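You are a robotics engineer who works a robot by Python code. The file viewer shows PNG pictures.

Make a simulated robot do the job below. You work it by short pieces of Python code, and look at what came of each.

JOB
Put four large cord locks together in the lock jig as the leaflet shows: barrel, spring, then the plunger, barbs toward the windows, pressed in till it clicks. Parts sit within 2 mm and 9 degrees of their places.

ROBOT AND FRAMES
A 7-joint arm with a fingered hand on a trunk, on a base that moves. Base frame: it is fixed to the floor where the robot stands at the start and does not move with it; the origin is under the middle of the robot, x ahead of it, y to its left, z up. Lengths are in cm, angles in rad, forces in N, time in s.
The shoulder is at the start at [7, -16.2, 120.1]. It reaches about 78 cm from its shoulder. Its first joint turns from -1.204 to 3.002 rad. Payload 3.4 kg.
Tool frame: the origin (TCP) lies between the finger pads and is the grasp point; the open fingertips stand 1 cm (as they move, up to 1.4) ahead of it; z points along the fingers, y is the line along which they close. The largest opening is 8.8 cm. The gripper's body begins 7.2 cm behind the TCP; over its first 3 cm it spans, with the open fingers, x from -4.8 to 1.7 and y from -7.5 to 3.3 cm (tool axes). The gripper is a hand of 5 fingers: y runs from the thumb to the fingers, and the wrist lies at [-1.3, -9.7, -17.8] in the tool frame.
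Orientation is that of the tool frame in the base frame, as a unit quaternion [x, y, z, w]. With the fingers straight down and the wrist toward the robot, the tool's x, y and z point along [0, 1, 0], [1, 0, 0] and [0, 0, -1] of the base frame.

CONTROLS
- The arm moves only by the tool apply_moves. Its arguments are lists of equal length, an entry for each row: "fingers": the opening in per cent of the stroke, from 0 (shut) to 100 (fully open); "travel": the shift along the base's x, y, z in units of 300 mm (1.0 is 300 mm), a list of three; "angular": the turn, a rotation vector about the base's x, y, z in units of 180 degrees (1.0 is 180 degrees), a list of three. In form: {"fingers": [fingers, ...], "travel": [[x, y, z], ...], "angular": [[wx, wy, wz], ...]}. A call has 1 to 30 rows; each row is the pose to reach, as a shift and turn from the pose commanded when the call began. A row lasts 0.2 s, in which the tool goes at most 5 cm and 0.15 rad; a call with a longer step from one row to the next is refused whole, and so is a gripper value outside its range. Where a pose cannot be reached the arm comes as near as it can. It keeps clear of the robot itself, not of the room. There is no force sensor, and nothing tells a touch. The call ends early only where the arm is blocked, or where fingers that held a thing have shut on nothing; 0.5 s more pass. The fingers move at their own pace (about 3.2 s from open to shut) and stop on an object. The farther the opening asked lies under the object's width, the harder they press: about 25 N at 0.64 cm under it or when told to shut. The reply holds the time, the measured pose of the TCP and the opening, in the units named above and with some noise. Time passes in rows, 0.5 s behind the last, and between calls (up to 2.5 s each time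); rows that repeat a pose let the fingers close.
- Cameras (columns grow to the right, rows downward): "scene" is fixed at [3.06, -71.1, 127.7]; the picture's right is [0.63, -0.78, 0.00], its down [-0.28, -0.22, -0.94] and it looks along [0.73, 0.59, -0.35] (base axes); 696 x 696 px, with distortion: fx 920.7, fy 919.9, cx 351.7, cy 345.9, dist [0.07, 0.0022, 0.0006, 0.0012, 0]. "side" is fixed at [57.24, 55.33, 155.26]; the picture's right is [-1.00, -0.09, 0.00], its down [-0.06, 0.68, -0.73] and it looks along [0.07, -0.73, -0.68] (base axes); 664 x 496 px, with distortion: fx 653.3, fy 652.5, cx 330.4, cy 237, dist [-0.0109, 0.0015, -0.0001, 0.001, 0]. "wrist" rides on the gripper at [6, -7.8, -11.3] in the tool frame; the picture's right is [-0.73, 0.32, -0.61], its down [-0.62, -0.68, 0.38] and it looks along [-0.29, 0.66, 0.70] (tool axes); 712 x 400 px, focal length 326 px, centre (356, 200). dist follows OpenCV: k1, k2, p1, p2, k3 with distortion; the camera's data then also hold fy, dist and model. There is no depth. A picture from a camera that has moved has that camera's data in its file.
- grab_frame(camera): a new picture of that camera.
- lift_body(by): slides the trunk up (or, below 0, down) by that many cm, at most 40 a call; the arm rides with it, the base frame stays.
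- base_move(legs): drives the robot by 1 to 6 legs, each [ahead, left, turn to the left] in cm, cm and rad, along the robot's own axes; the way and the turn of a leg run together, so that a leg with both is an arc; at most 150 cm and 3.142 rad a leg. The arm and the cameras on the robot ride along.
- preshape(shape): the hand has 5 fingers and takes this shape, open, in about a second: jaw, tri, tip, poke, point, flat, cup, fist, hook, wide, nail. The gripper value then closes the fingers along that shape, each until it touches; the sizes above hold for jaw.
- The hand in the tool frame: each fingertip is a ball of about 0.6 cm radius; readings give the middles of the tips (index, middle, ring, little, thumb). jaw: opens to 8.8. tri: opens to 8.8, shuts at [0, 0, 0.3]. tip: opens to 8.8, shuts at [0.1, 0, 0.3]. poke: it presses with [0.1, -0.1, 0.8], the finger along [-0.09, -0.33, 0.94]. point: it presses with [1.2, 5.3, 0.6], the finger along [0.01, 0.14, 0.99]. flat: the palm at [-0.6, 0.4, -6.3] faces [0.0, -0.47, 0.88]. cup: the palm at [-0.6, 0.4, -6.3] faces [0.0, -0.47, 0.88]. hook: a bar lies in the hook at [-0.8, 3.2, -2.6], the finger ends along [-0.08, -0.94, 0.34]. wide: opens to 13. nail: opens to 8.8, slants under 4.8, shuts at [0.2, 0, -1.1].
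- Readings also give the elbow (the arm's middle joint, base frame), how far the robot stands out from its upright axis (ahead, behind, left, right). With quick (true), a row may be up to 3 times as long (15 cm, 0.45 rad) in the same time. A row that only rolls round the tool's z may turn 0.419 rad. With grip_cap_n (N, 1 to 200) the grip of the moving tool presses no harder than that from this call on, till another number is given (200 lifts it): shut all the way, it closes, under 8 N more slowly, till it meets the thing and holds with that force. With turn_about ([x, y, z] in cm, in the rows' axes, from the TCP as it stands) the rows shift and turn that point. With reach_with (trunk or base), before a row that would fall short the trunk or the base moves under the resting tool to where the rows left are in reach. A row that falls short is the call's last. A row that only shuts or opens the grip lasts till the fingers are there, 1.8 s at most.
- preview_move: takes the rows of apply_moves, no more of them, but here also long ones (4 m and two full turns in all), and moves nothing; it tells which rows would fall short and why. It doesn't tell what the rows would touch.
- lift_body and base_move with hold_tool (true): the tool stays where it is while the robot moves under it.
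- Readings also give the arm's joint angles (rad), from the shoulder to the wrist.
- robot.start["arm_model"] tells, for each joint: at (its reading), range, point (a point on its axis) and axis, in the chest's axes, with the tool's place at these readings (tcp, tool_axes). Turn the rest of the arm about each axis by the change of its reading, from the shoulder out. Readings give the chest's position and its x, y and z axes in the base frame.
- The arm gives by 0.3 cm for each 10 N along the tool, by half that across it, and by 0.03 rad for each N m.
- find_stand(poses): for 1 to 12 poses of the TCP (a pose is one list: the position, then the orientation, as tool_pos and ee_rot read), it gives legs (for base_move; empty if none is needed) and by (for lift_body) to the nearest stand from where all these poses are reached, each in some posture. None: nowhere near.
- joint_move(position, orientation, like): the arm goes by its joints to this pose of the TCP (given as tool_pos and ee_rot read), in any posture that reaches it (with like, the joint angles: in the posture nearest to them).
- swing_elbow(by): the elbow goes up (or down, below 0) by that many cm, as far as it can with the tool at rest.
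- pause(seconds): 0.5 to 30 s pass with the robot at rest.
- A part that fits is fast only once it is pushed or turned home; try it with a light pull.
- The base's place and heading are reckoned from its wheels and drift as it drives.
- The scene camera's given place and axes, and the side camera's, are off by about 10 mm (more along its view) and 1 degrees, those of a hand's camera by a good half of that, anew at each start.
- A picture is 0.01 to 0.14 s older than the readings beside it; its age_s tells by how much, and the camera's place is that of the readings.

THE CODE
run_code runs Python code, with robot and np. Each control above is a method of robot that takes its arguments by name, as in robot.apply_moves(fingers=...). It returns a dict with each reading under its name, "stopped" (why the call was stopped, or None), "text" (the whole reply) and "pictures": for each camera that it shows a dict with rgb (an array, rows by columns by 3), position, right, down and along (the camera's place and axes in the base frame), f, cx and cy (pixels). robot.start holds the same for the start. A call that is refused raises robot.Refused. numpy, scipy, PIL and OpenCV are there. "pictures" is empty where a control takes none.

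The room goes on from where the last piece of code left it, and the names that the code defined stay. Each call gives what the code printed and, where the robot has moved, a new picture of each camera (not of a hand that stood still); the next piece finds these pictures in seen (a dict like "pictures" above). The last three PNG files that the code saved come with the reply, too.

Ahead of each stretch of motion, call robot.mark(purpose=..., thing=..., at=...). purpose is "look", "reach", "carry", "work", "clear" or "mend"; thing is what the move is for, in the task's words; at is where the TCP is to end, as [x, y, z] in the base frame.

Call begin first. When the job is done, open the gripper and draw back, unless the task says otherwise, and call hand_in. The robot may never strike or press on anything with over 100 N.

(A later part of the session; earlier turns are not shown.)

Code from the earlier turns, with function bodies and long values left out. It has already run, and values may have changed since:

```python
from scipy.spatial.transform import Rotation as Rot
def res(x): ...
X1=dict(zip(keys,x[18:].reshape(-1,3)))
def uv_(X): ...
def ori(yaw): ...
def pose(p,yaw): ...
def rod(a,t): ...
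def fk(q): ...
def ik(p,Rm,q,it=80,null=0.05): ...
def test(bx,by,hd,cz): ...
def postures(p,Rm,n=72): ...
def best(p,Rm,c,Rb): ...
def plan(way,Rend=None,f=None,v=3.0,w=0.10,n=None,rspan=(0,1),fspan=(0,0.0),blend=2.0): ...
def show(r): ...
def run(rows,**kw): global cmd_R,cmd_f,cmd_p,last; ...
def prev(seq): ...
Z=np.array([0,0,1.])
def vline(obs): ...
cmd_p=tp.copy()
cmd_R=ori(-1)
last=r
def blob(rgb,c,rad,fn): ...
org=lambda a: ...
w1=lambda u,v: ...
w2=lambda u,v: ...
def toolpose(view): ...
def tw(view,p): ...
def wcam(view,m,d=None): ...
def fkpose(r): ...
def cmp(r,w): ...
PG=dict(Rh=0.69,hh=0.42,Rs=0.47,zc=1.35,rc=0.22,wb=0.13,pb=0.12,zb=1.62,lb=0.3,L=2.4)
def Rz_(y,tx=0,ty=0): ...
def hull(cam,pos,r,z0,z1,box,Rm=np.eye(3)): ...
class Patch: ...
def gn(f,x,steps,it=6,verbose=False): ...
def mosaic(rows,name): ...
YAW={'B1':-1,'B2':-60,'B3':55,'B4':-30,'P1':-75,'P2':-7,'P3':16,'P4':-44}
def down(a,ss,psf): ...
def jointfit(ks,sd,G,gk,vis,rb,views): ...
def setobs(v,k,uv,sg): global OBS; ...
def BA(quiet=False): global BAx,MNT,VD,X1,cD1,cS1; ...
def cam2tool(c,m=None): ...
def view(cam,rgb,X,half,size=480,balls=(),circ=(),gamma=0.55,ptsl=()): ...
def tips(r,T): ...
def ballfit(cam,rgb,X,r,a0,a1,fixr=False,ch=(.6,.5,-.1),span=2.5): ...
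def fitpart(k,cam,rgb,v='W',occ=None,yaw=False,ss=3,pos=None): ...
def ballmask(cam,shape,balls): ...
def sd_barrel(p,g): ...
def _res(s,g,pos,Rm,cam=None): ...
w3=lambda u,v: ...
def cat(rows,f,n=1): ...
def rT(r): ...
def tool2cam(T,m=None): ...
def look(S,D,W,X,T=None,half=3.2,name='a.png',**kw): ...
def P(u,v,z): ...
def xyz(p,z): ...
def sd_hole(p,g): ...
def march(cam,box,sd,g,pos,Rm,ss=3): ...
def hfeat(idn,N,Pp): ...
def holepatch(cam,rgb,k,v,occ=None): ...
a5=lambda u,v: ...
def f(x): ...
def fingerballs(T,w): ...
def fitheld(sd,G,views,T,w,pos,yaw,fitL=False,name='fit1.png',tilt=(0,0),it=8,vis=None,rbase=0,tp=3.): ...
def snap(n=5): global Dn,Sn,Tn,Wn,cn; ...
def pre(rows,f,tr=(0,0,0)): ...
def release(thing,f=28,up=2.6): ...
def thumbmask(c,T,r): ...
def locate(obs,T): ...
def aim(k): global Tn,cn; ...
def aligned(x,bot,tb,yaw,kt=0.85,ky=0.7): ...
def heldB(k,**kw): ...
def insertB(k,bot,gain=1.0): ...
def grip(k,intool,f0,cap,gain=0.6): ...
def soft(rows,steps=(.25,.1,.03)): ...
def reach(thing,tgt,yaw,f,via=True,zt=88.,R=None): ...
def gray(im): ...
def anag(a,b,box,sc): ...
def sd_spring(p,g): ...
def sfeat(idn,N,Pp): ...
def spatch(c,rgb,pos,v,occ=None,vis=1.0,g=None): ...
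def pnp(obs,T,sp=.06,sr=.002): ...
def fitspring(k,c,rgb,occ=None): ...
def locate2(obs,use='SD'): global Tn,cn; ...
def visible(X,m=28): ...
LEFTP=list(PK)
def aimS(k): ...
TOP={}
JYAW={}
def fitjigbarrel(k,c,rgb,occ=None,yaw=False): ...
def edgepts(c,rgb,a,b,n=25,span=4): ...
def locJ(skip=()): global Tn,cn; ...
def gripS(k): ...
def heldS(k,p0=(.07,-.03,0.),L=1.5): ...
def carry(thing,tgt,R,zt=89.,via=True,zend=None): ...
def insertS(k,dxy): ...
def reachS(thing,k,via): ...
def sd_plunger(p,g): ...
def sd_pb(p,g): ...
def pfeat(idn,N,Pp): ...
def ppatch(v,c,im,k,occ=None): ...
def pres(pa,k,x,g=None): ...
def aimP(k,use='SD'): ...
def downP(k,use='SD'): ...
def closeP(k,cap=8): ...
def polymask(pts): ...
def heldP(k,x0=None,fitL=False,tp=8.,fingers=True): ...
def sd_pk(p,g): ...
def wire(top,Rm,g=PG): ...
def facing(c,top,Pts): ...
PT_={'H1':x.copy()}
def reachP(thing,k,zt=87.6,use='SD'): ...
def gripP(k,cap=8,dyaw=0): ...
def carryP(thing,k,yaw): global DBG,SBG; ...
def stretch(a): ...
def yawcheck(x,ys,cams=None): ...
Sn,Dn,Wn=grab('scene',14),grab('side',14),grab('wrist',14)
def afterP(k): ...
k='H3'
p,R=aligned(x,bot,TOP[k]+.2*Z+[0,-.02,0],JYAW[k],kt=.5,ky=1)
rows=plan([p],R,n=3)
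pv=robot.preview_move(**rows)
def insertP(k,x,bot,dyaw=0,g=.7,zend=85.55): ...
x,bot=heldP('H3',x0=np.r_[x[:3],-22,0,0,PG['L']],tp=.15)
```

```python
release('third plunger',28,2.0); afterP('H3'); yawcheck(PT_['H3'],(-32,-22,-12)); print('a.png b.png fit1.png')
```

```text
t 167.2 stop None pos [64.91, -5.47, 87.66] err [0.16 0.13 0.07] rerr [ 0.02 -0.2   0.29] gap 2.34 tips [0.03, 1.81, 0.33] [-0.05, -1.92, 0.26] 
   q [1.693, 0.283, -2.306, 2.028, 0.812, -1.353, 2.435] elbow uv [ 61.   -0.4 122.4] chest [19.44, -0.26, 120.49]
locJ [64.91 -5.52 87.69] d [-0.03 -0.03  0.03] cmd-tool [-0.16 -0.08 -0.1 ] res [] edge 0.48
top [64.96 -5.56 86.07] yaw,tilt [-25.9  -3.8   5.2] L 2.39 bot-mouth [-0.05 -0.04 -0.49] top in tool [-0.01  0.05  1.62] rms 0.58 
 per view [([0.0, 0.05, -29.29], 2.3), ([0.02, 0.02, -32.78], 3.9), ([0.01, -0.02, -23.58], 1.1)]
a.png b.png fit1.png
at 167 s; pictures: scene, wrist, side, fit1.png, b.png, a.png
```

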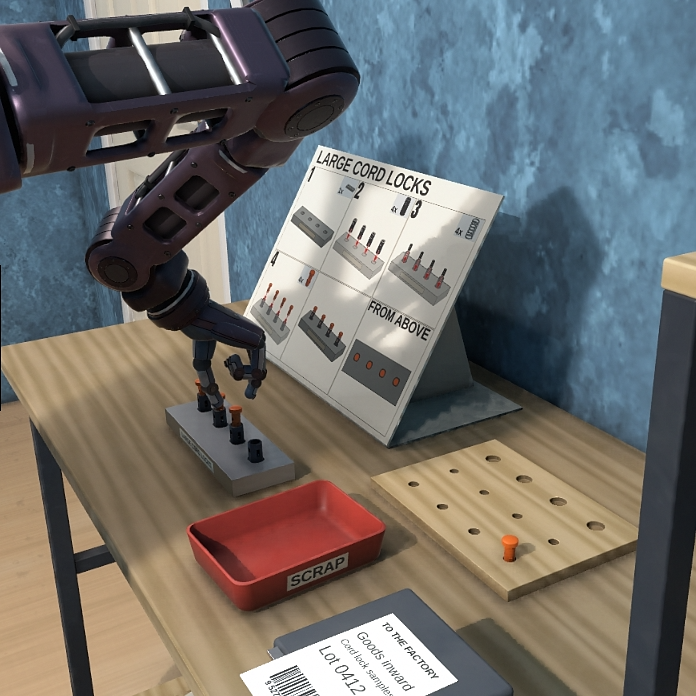

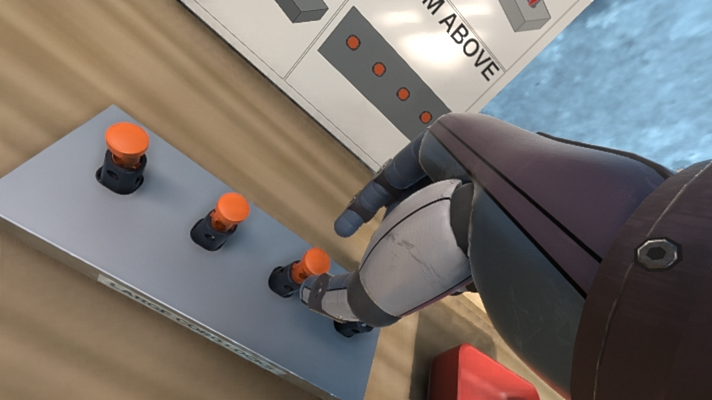

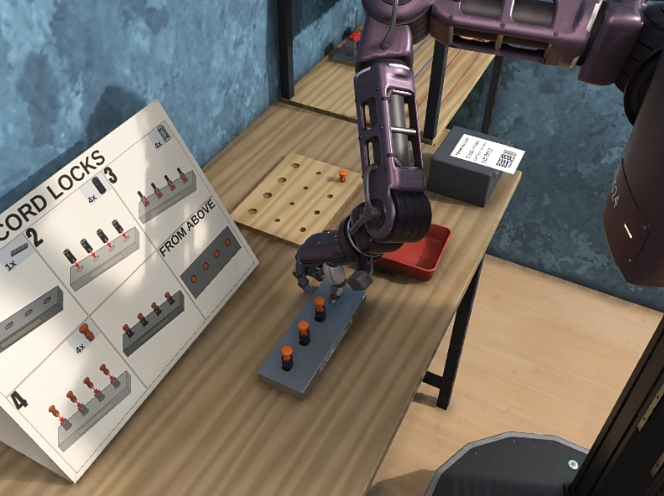

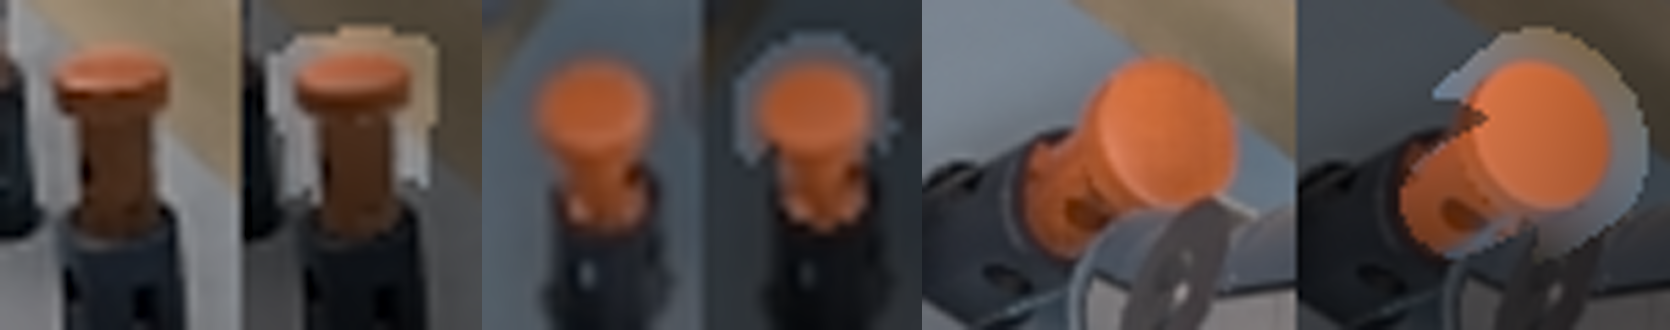

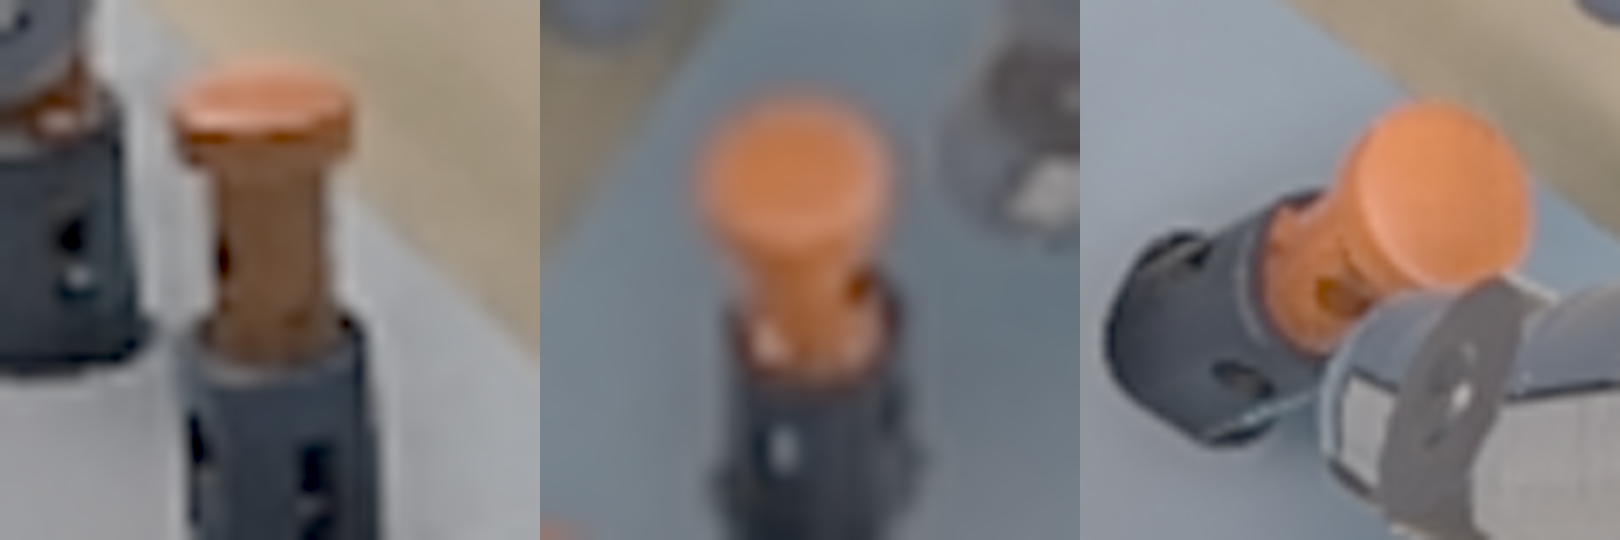

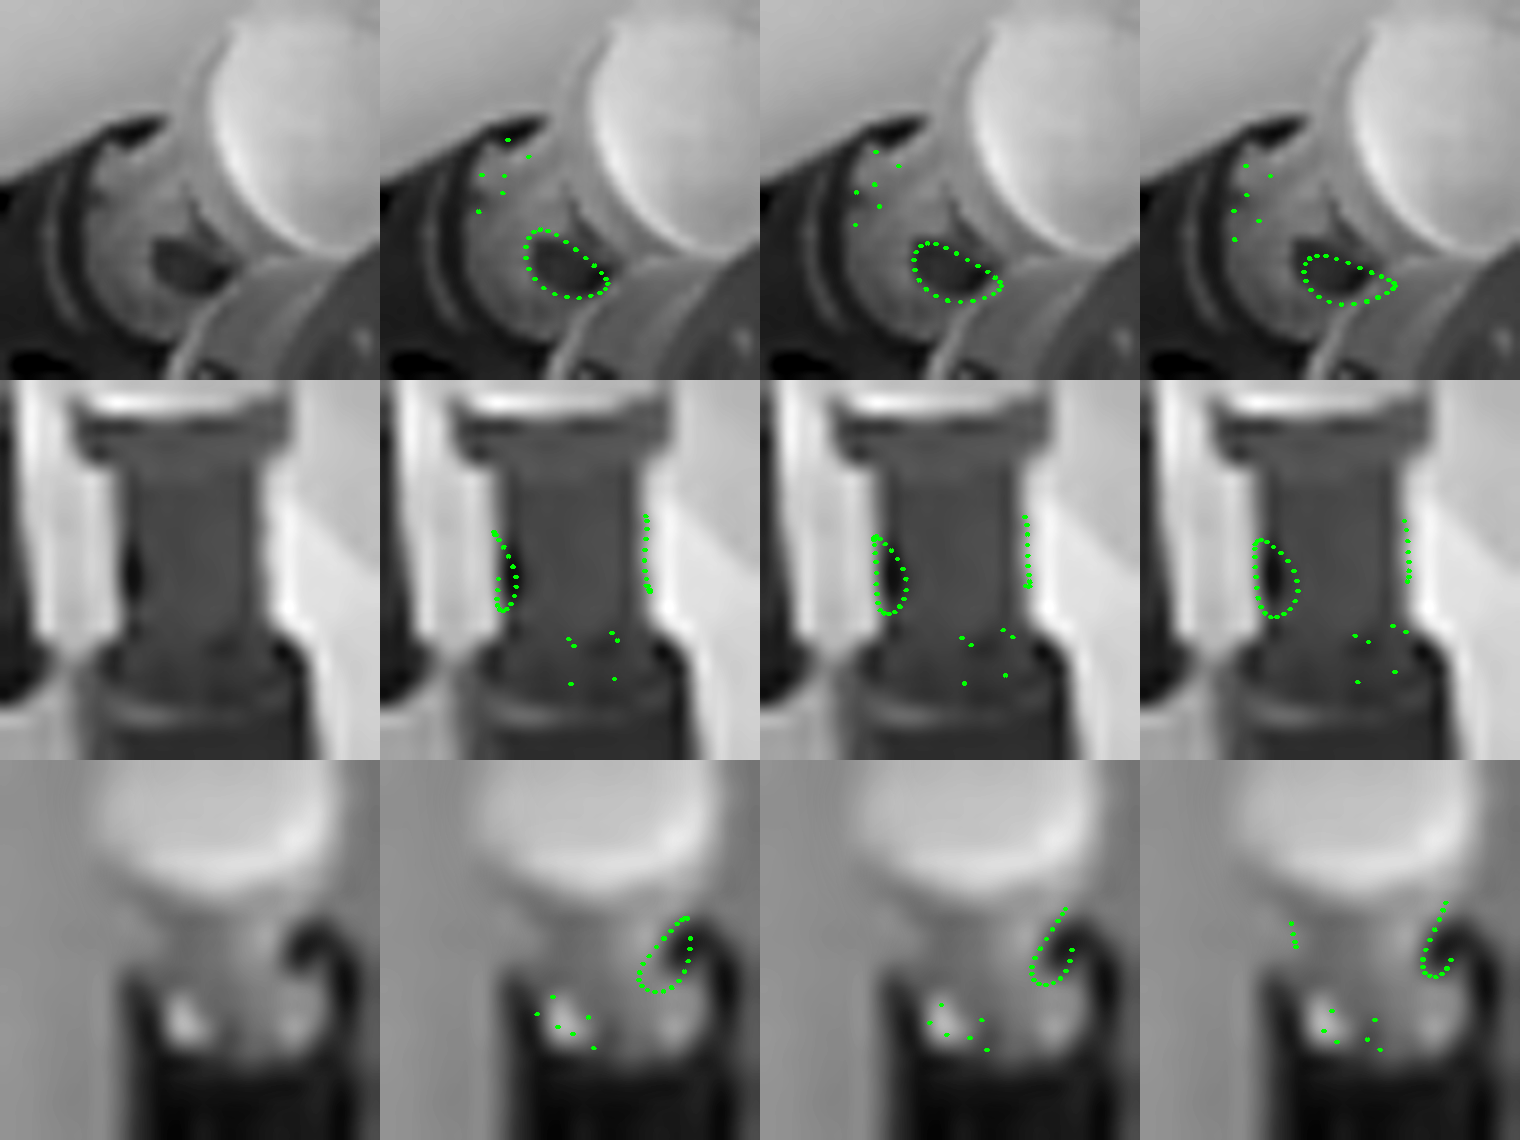

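```python
reachP('fourth plunger','P4',zt=88.1); print('a.png fit0.png')
```

```text
t 171.2 stop None pos [64.36, -39.21, 83.68] err [-0.03  0.09  0.07] rerr [ 0.15 -0.07  0.05] gap 2.34 tips [0.03, 1.81, 0.33] [-0.05, -1.92, 0.26] 
   q [1.443, 1.194, -2.121, 1.82, 0.586, -1.105, 2.011] elbow uv [ 53.3 -26.4 117.5] chest [19.56, -0.34, 120.63]
tool [ 64.39 -39.28  83.6 ] d [ 0.01 -0.   -0.03] index [0.02 1.77 0.37] cmd-tool [-0.   -0.02  0.01] res [-0.4 -0.2  0.2 -0.5 -0.2  1.1  0.3 -0. ]
P4 yaw -62.0 in tool [0.01 0.01 0.44]
a.png fit0.png
at 171 s; pictures: scene, wrist, side, fit0.png, a.png
```

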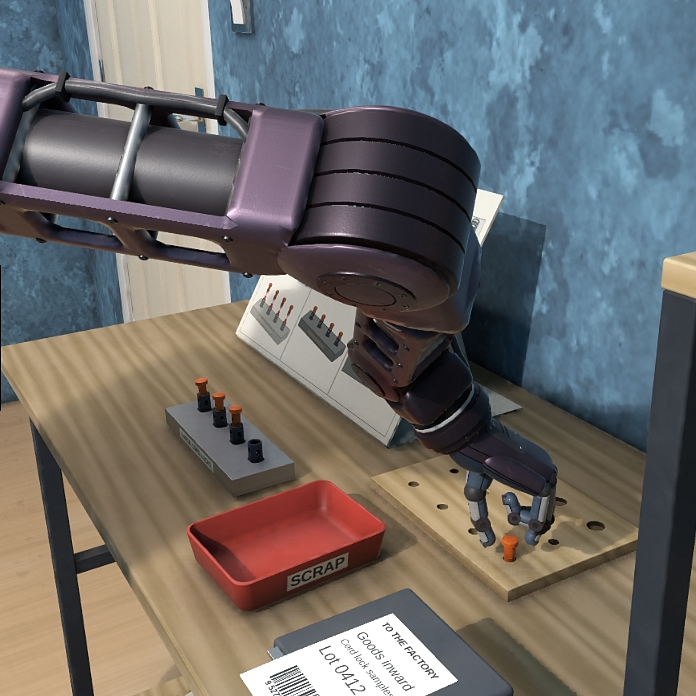

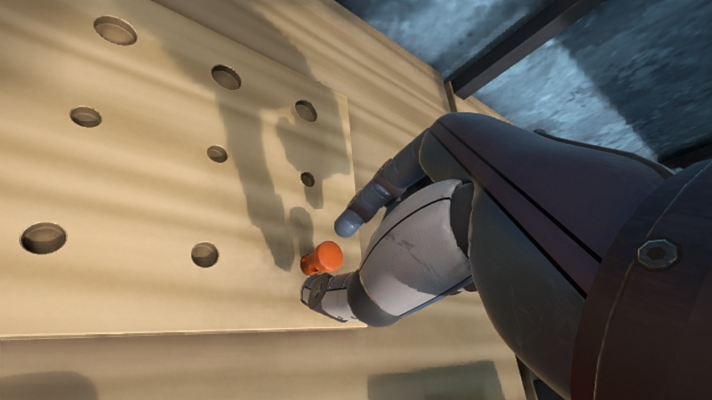

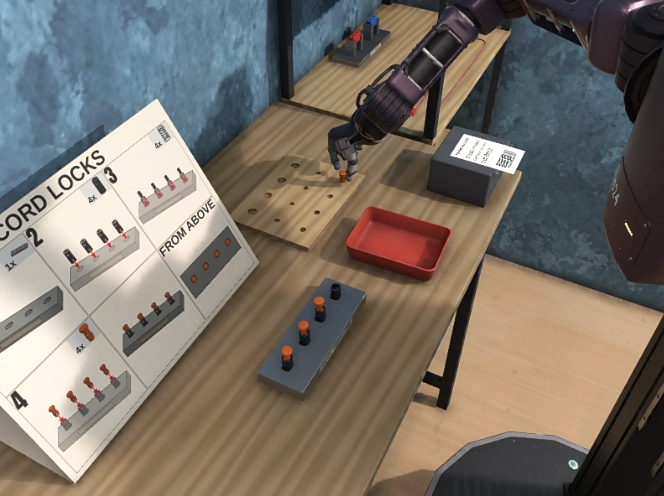

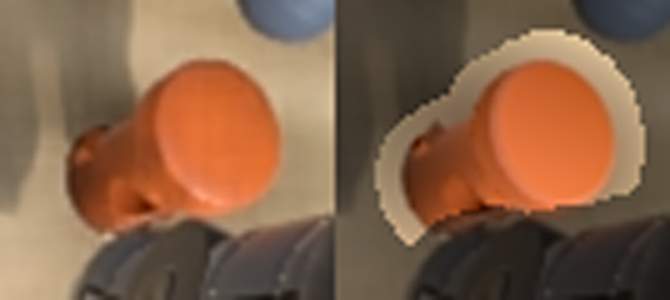

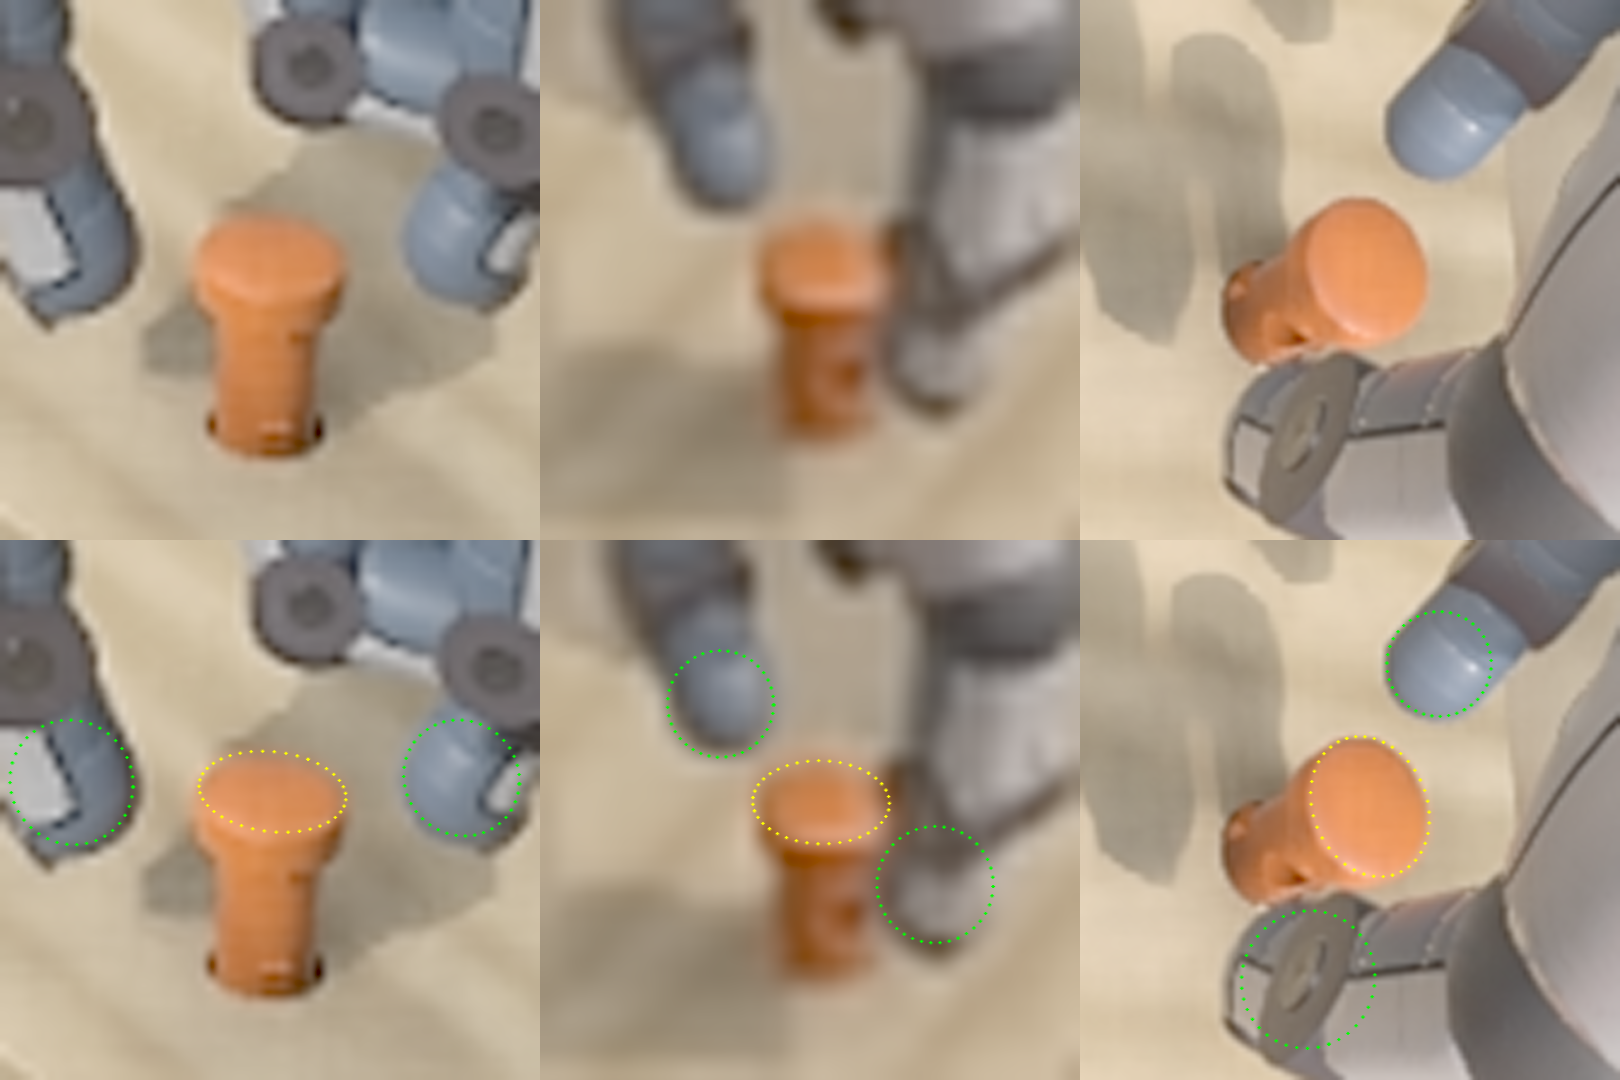

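```python
yawcheck(np.r_[X1['P4'],-50,0,0,PG['L']],(-56,-49,-42)); print('a.png')
```

```text
a.png
at 171 s; pictures: a.png
```

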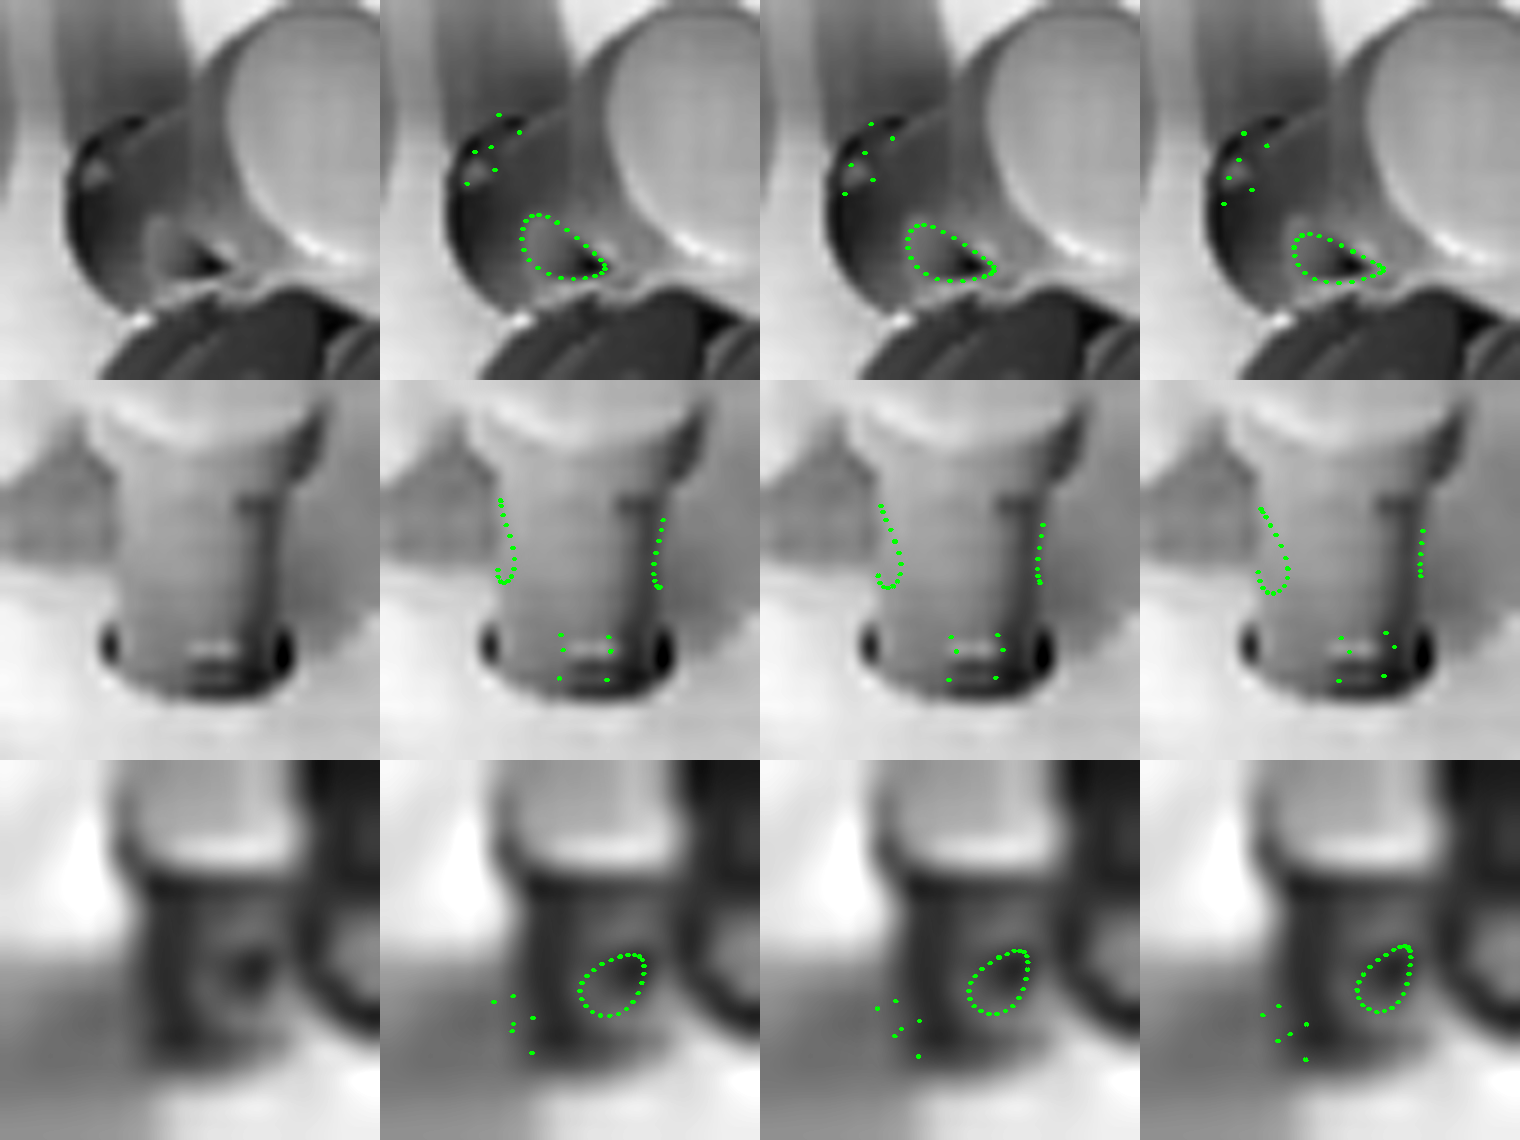

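```python
YAW['P4']=-52.
gripP('P4',dyaw=2); LEFTP.remove('P4'); print('b.png')
```

```text
t 172.6 stop None pos [64.4, -39.27, 83.33] err [-0.    0.06  0.12] rerr [ 0.28  0.23 -0.25] gap 1.78 tips [0.13, 1.26, 0.25] [0.02, -1.02, 0.13] 
   q [1.436, 1.197, -2.122, 1.813, 0.572, -1.075, 1.993] elbow uv [ 53.1 -26.4 117.6] chest [19.55, -0.32, 120.64]
after grip [  0.02   0.03 -52.25] 2.3
b.png
at 173 s; pictures: scene, wrist, side, b.png
```

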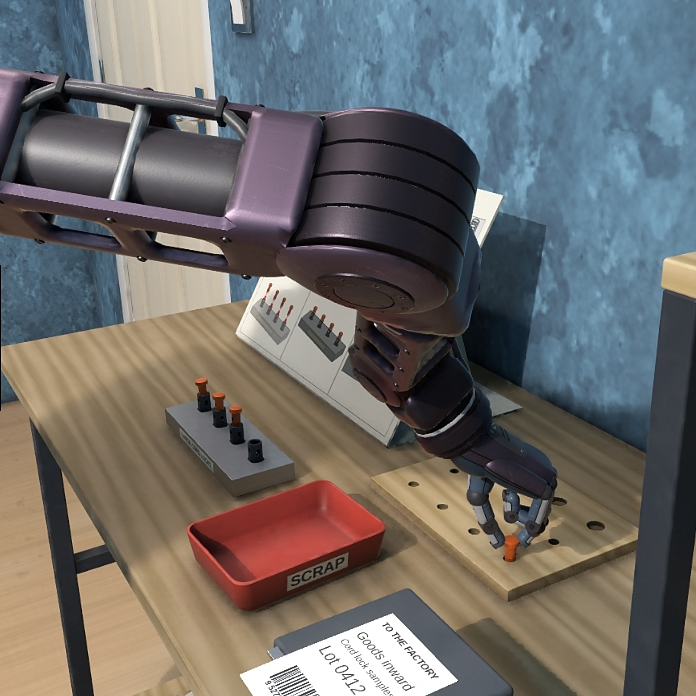

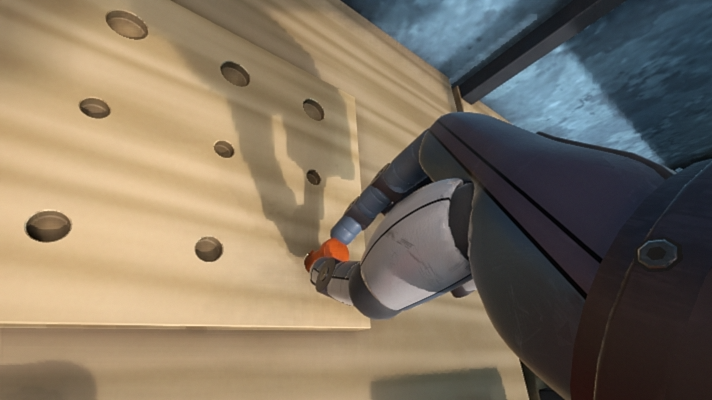

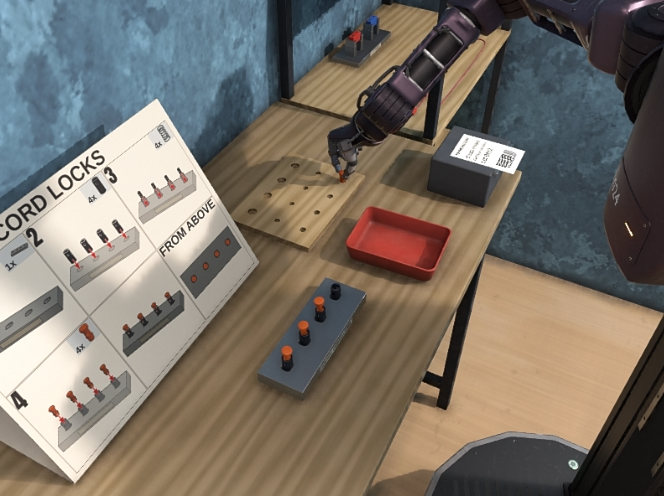

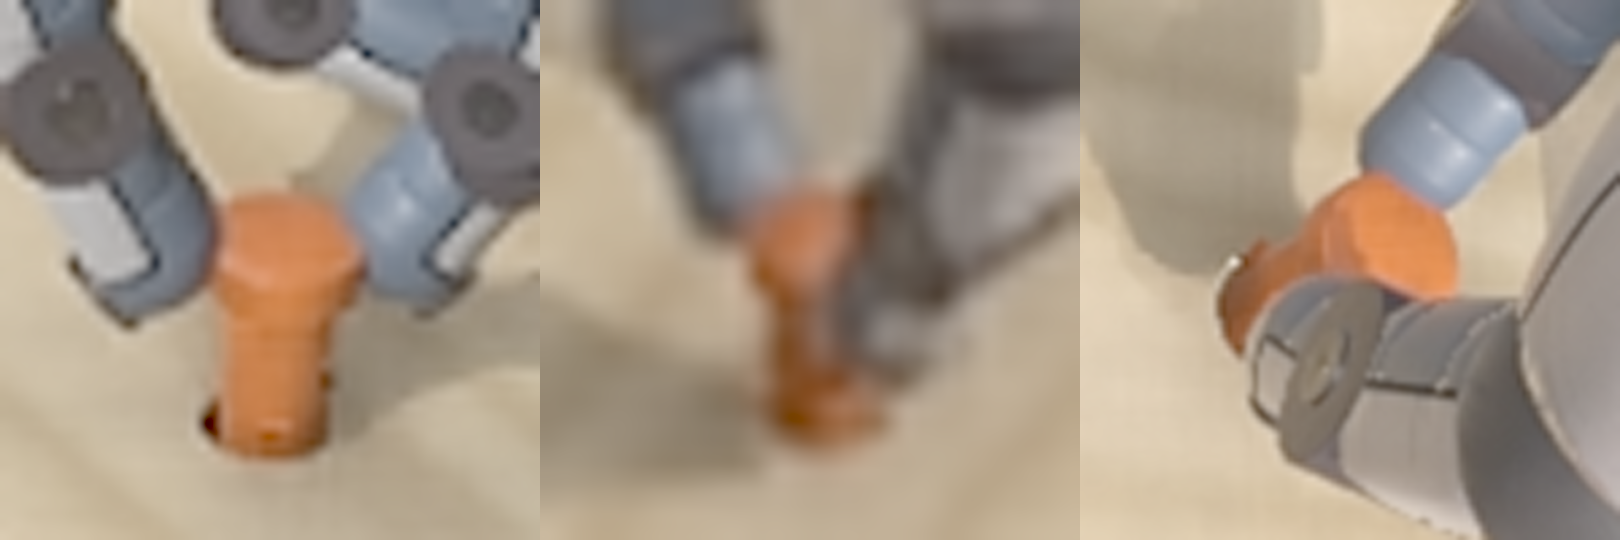

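```python
r_=robot.grab_frame(camera='wrist'); print(r_['text'][:900])
print(last['text'][:900])
yawcheck(np.r_[X1['P4']+.06*cmd_R.apply([0,1,0]),-50,0,0,PG['L']],(-70,-62,-54)); print('a.png')
```

```text
taken
t: 172.6
tool_pos: [64.4, -39.27, 83.33]
ee_rot: [0.937, 0.348, -0.001, -0.003]
finger_gap: 1.78
shape: tip
fingertips: [[0.13, 1.26, 0.25], [-0.82, -0.31, -4.67], [-2.05, -0.59, -5.21], [-2.94, -0.56, -5.69], [0.02, -1.02, 0.13]]
joint angles: [1.436, 1.197, -2.122, 1.813, 0.572, -1.075, 1.993]
elbow: [39.69, -44.02, 117.56]
joints allow a turn about the tool's z of: [1.745, -0.873]
trunk travel left (down, up): [-68.9, 25.1]
robot x, y, heading: [19.44, -0.25, 0.004]
stands out: [48.3, 26.1, 26.1, 51.3]
chest position: [19.55, -0.32, 120.64]
chest axes: [[1.0, 0.0038, -0.0004], [-0.0038, 1.0, 0.0022], [0.0004, -0.0022, 1.0]]
a.png
at 173 s; pictures: a.png
```

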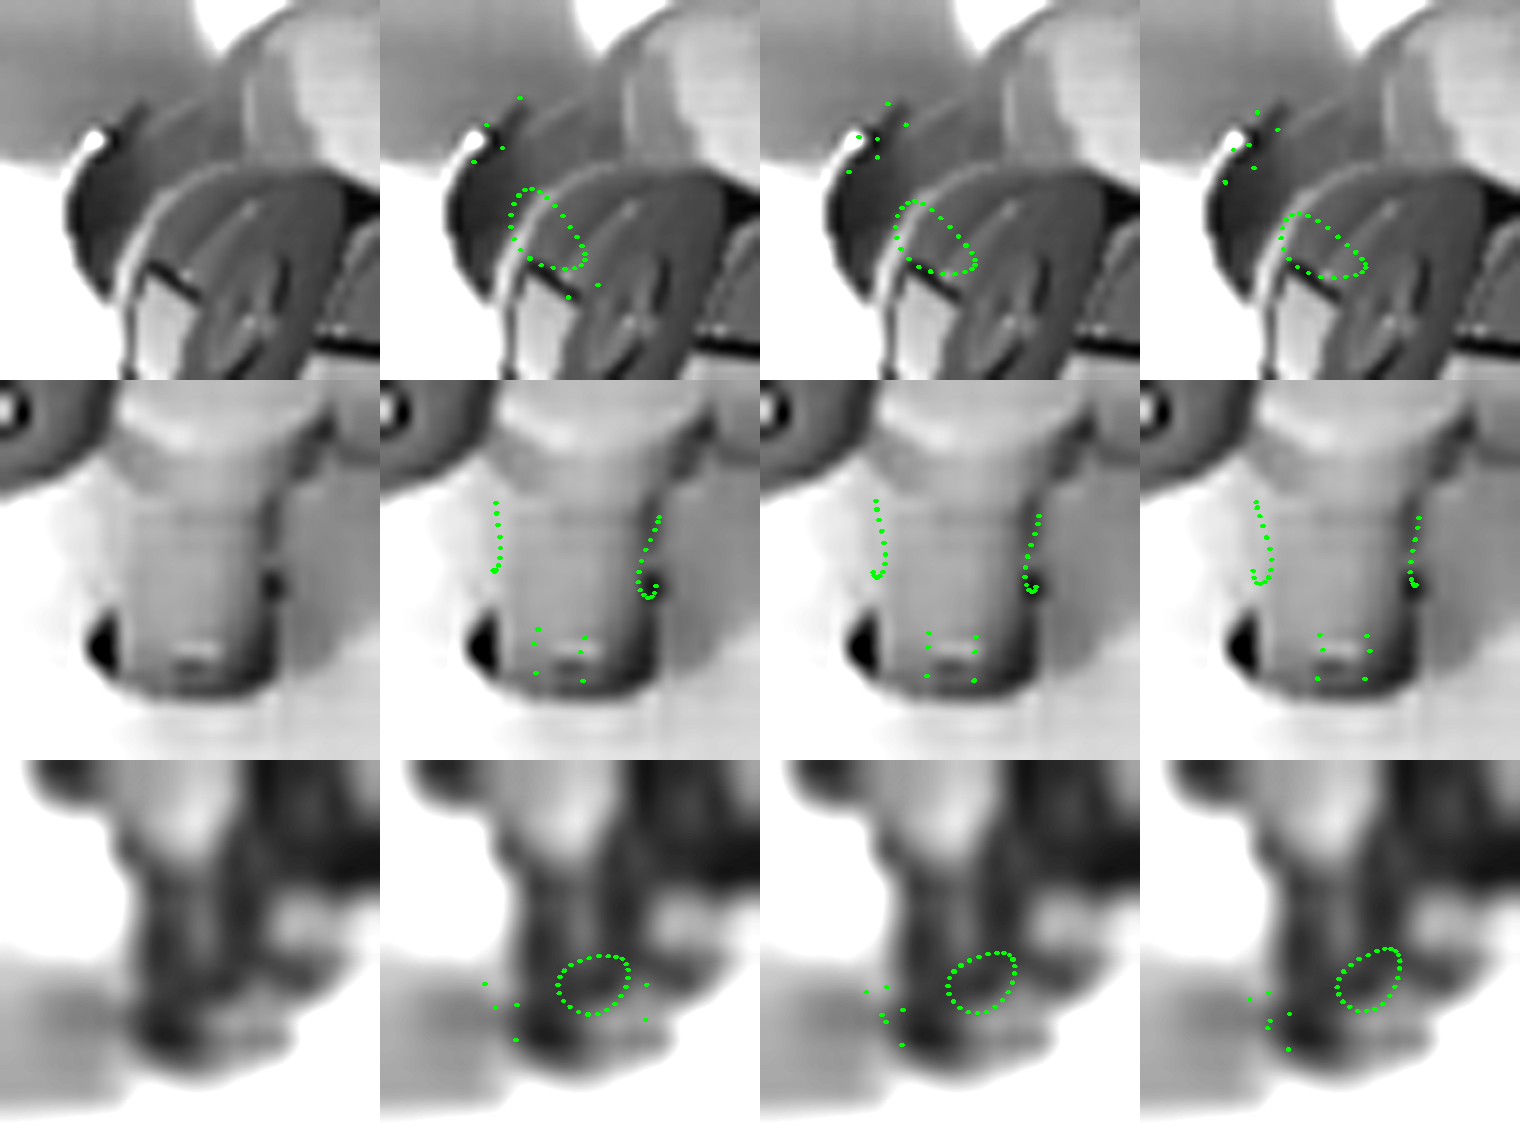

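```python
x,bot=carryP('fourth plunger','H4',JYAW['H4']+11)
yawcheck(x,(-32,-22,-12)); print('a.png fit1.png')
```

```text
t 174.4 stop stopped in row 8: the held thing left the tool; the commanded pose is now the measured one pos [63.94, -31.35, 88.05] err [  0.97 -21.17   0.86] rerr [  0.04  -0.41 -26.07] gap 0.0 tips [0.04, 0.69, 0.4] [0.03, -0.55, 0.3] 
   q [1.574, 1.18, -2.138, 2.091, 0.569, -1.225, 1.923] elbow uv [ 54.  -25.9 119.2] chest [19.47, -0.31, 120.18]
t: 174.4
tool_pos: [63.94, -31.35, 88.05]
ee_rot: [0.894, 0.447, 0.003, 0.002]
finger_gap: 0.0
shape: tip
fingertips: [[0.04, 0.69, 0.4], [-0.7, -0.29, -3.87], [-2.06, -0.59, -4.72], [-2.98, -0.73, -5.2], [0.03, -0.55, 0.3]]
joint angles: [1.574, 1.18, -2.138, 2.091, 0.569, -1.225, 1.923]
elbow: [40.8, -43.88, 119.15]
joints allow a turn about the tool's z of: [1.571, -0.873]
trunk travel left (down, up): [-68.9, 25.1]
robot x, y, heading: [19.44, -0.25, 0.004]
stands out: [48.1, 26.1, 26.1, 51.2]
chest position: [19.47, -0.31, 120.18]
chest axes: [[1.0, 0.0037, -0.0007], [-0.0037, 1.0, 0.0017], [0.0007, -0.0017, 1.0]]
stopped in row 8: the held thing left the tool; the commanded pose is now the measured one
code52:25: RuntimeWarning: Mean of empty slice.
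  print('locJ',Tn[0].round(2),'d',o.x[:3].round(2),'cmd-tool',(cmd_p-Tn[0]).round(2),'res',(o.fun[:2*len(ob)]*.35).round(1),'edge',np.round(np.abs(o.fun[2*len(ob):-6]).mean()*1.8,2))
numpy/_core/_methods.py:144: RuntimeWarning: invalid value encountered in scalar divide
  ret = ret.dtype.type(ret / rcount)
locJ [ 63.98 -31.37  88.04] d [0. 0. 0.] cmd-tool [-1.01 21.19 -0.85] res [] edge nan
top [ 64.16 -31.29  88.11] yaw,tilt [-4.9  1.6  1.2] L 2.39 bot-mouth [  1.1  -21.09   1.53] top in tool [ 0.15  0.12 -0.07] rms 1.81 
 per view [([-0.05, -0.1, -5.64], 1.7), ([0.04, -0.0, -34.76], 5.3), ([-0.0, -0.08, 3.48], 0.8)]
Traceback (most recent call last):
  File "code97", line 2, in <module>
    yawcheck(x,(-32,-22,-12)); print('a.png fit1.png')
    ~~~~~~~~^^^^^^^^^^^^^^^^^
  File "code81", line 8, in yawcheck
    C=x[:3]-1.45*Z; b=view(c,im['rgb'],C,hf,380,gamma=1); s=stretch(b); row=[s]
                                                            ~~~~~~~^^^
  File "code81", line 3, in stretch
    g=a.astype(np.float32)@YCC[0]; m=(a[...,0].astype(float)>1.6*a[...,1]); lo,hi=np.percentile(g[m],[1,99.5]); o=np.clip((g-lo)/(hi-lo)*.8+.1,0,1)*255
                                                                                  ~~~~~~~~~~~~~^^^^^^^^^^^^^^^
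IndexError: index -1 is out of bounds for axis 0 with size 0
at 174 s; pictures: scene, wrist, side, fit1.png, a.png
```

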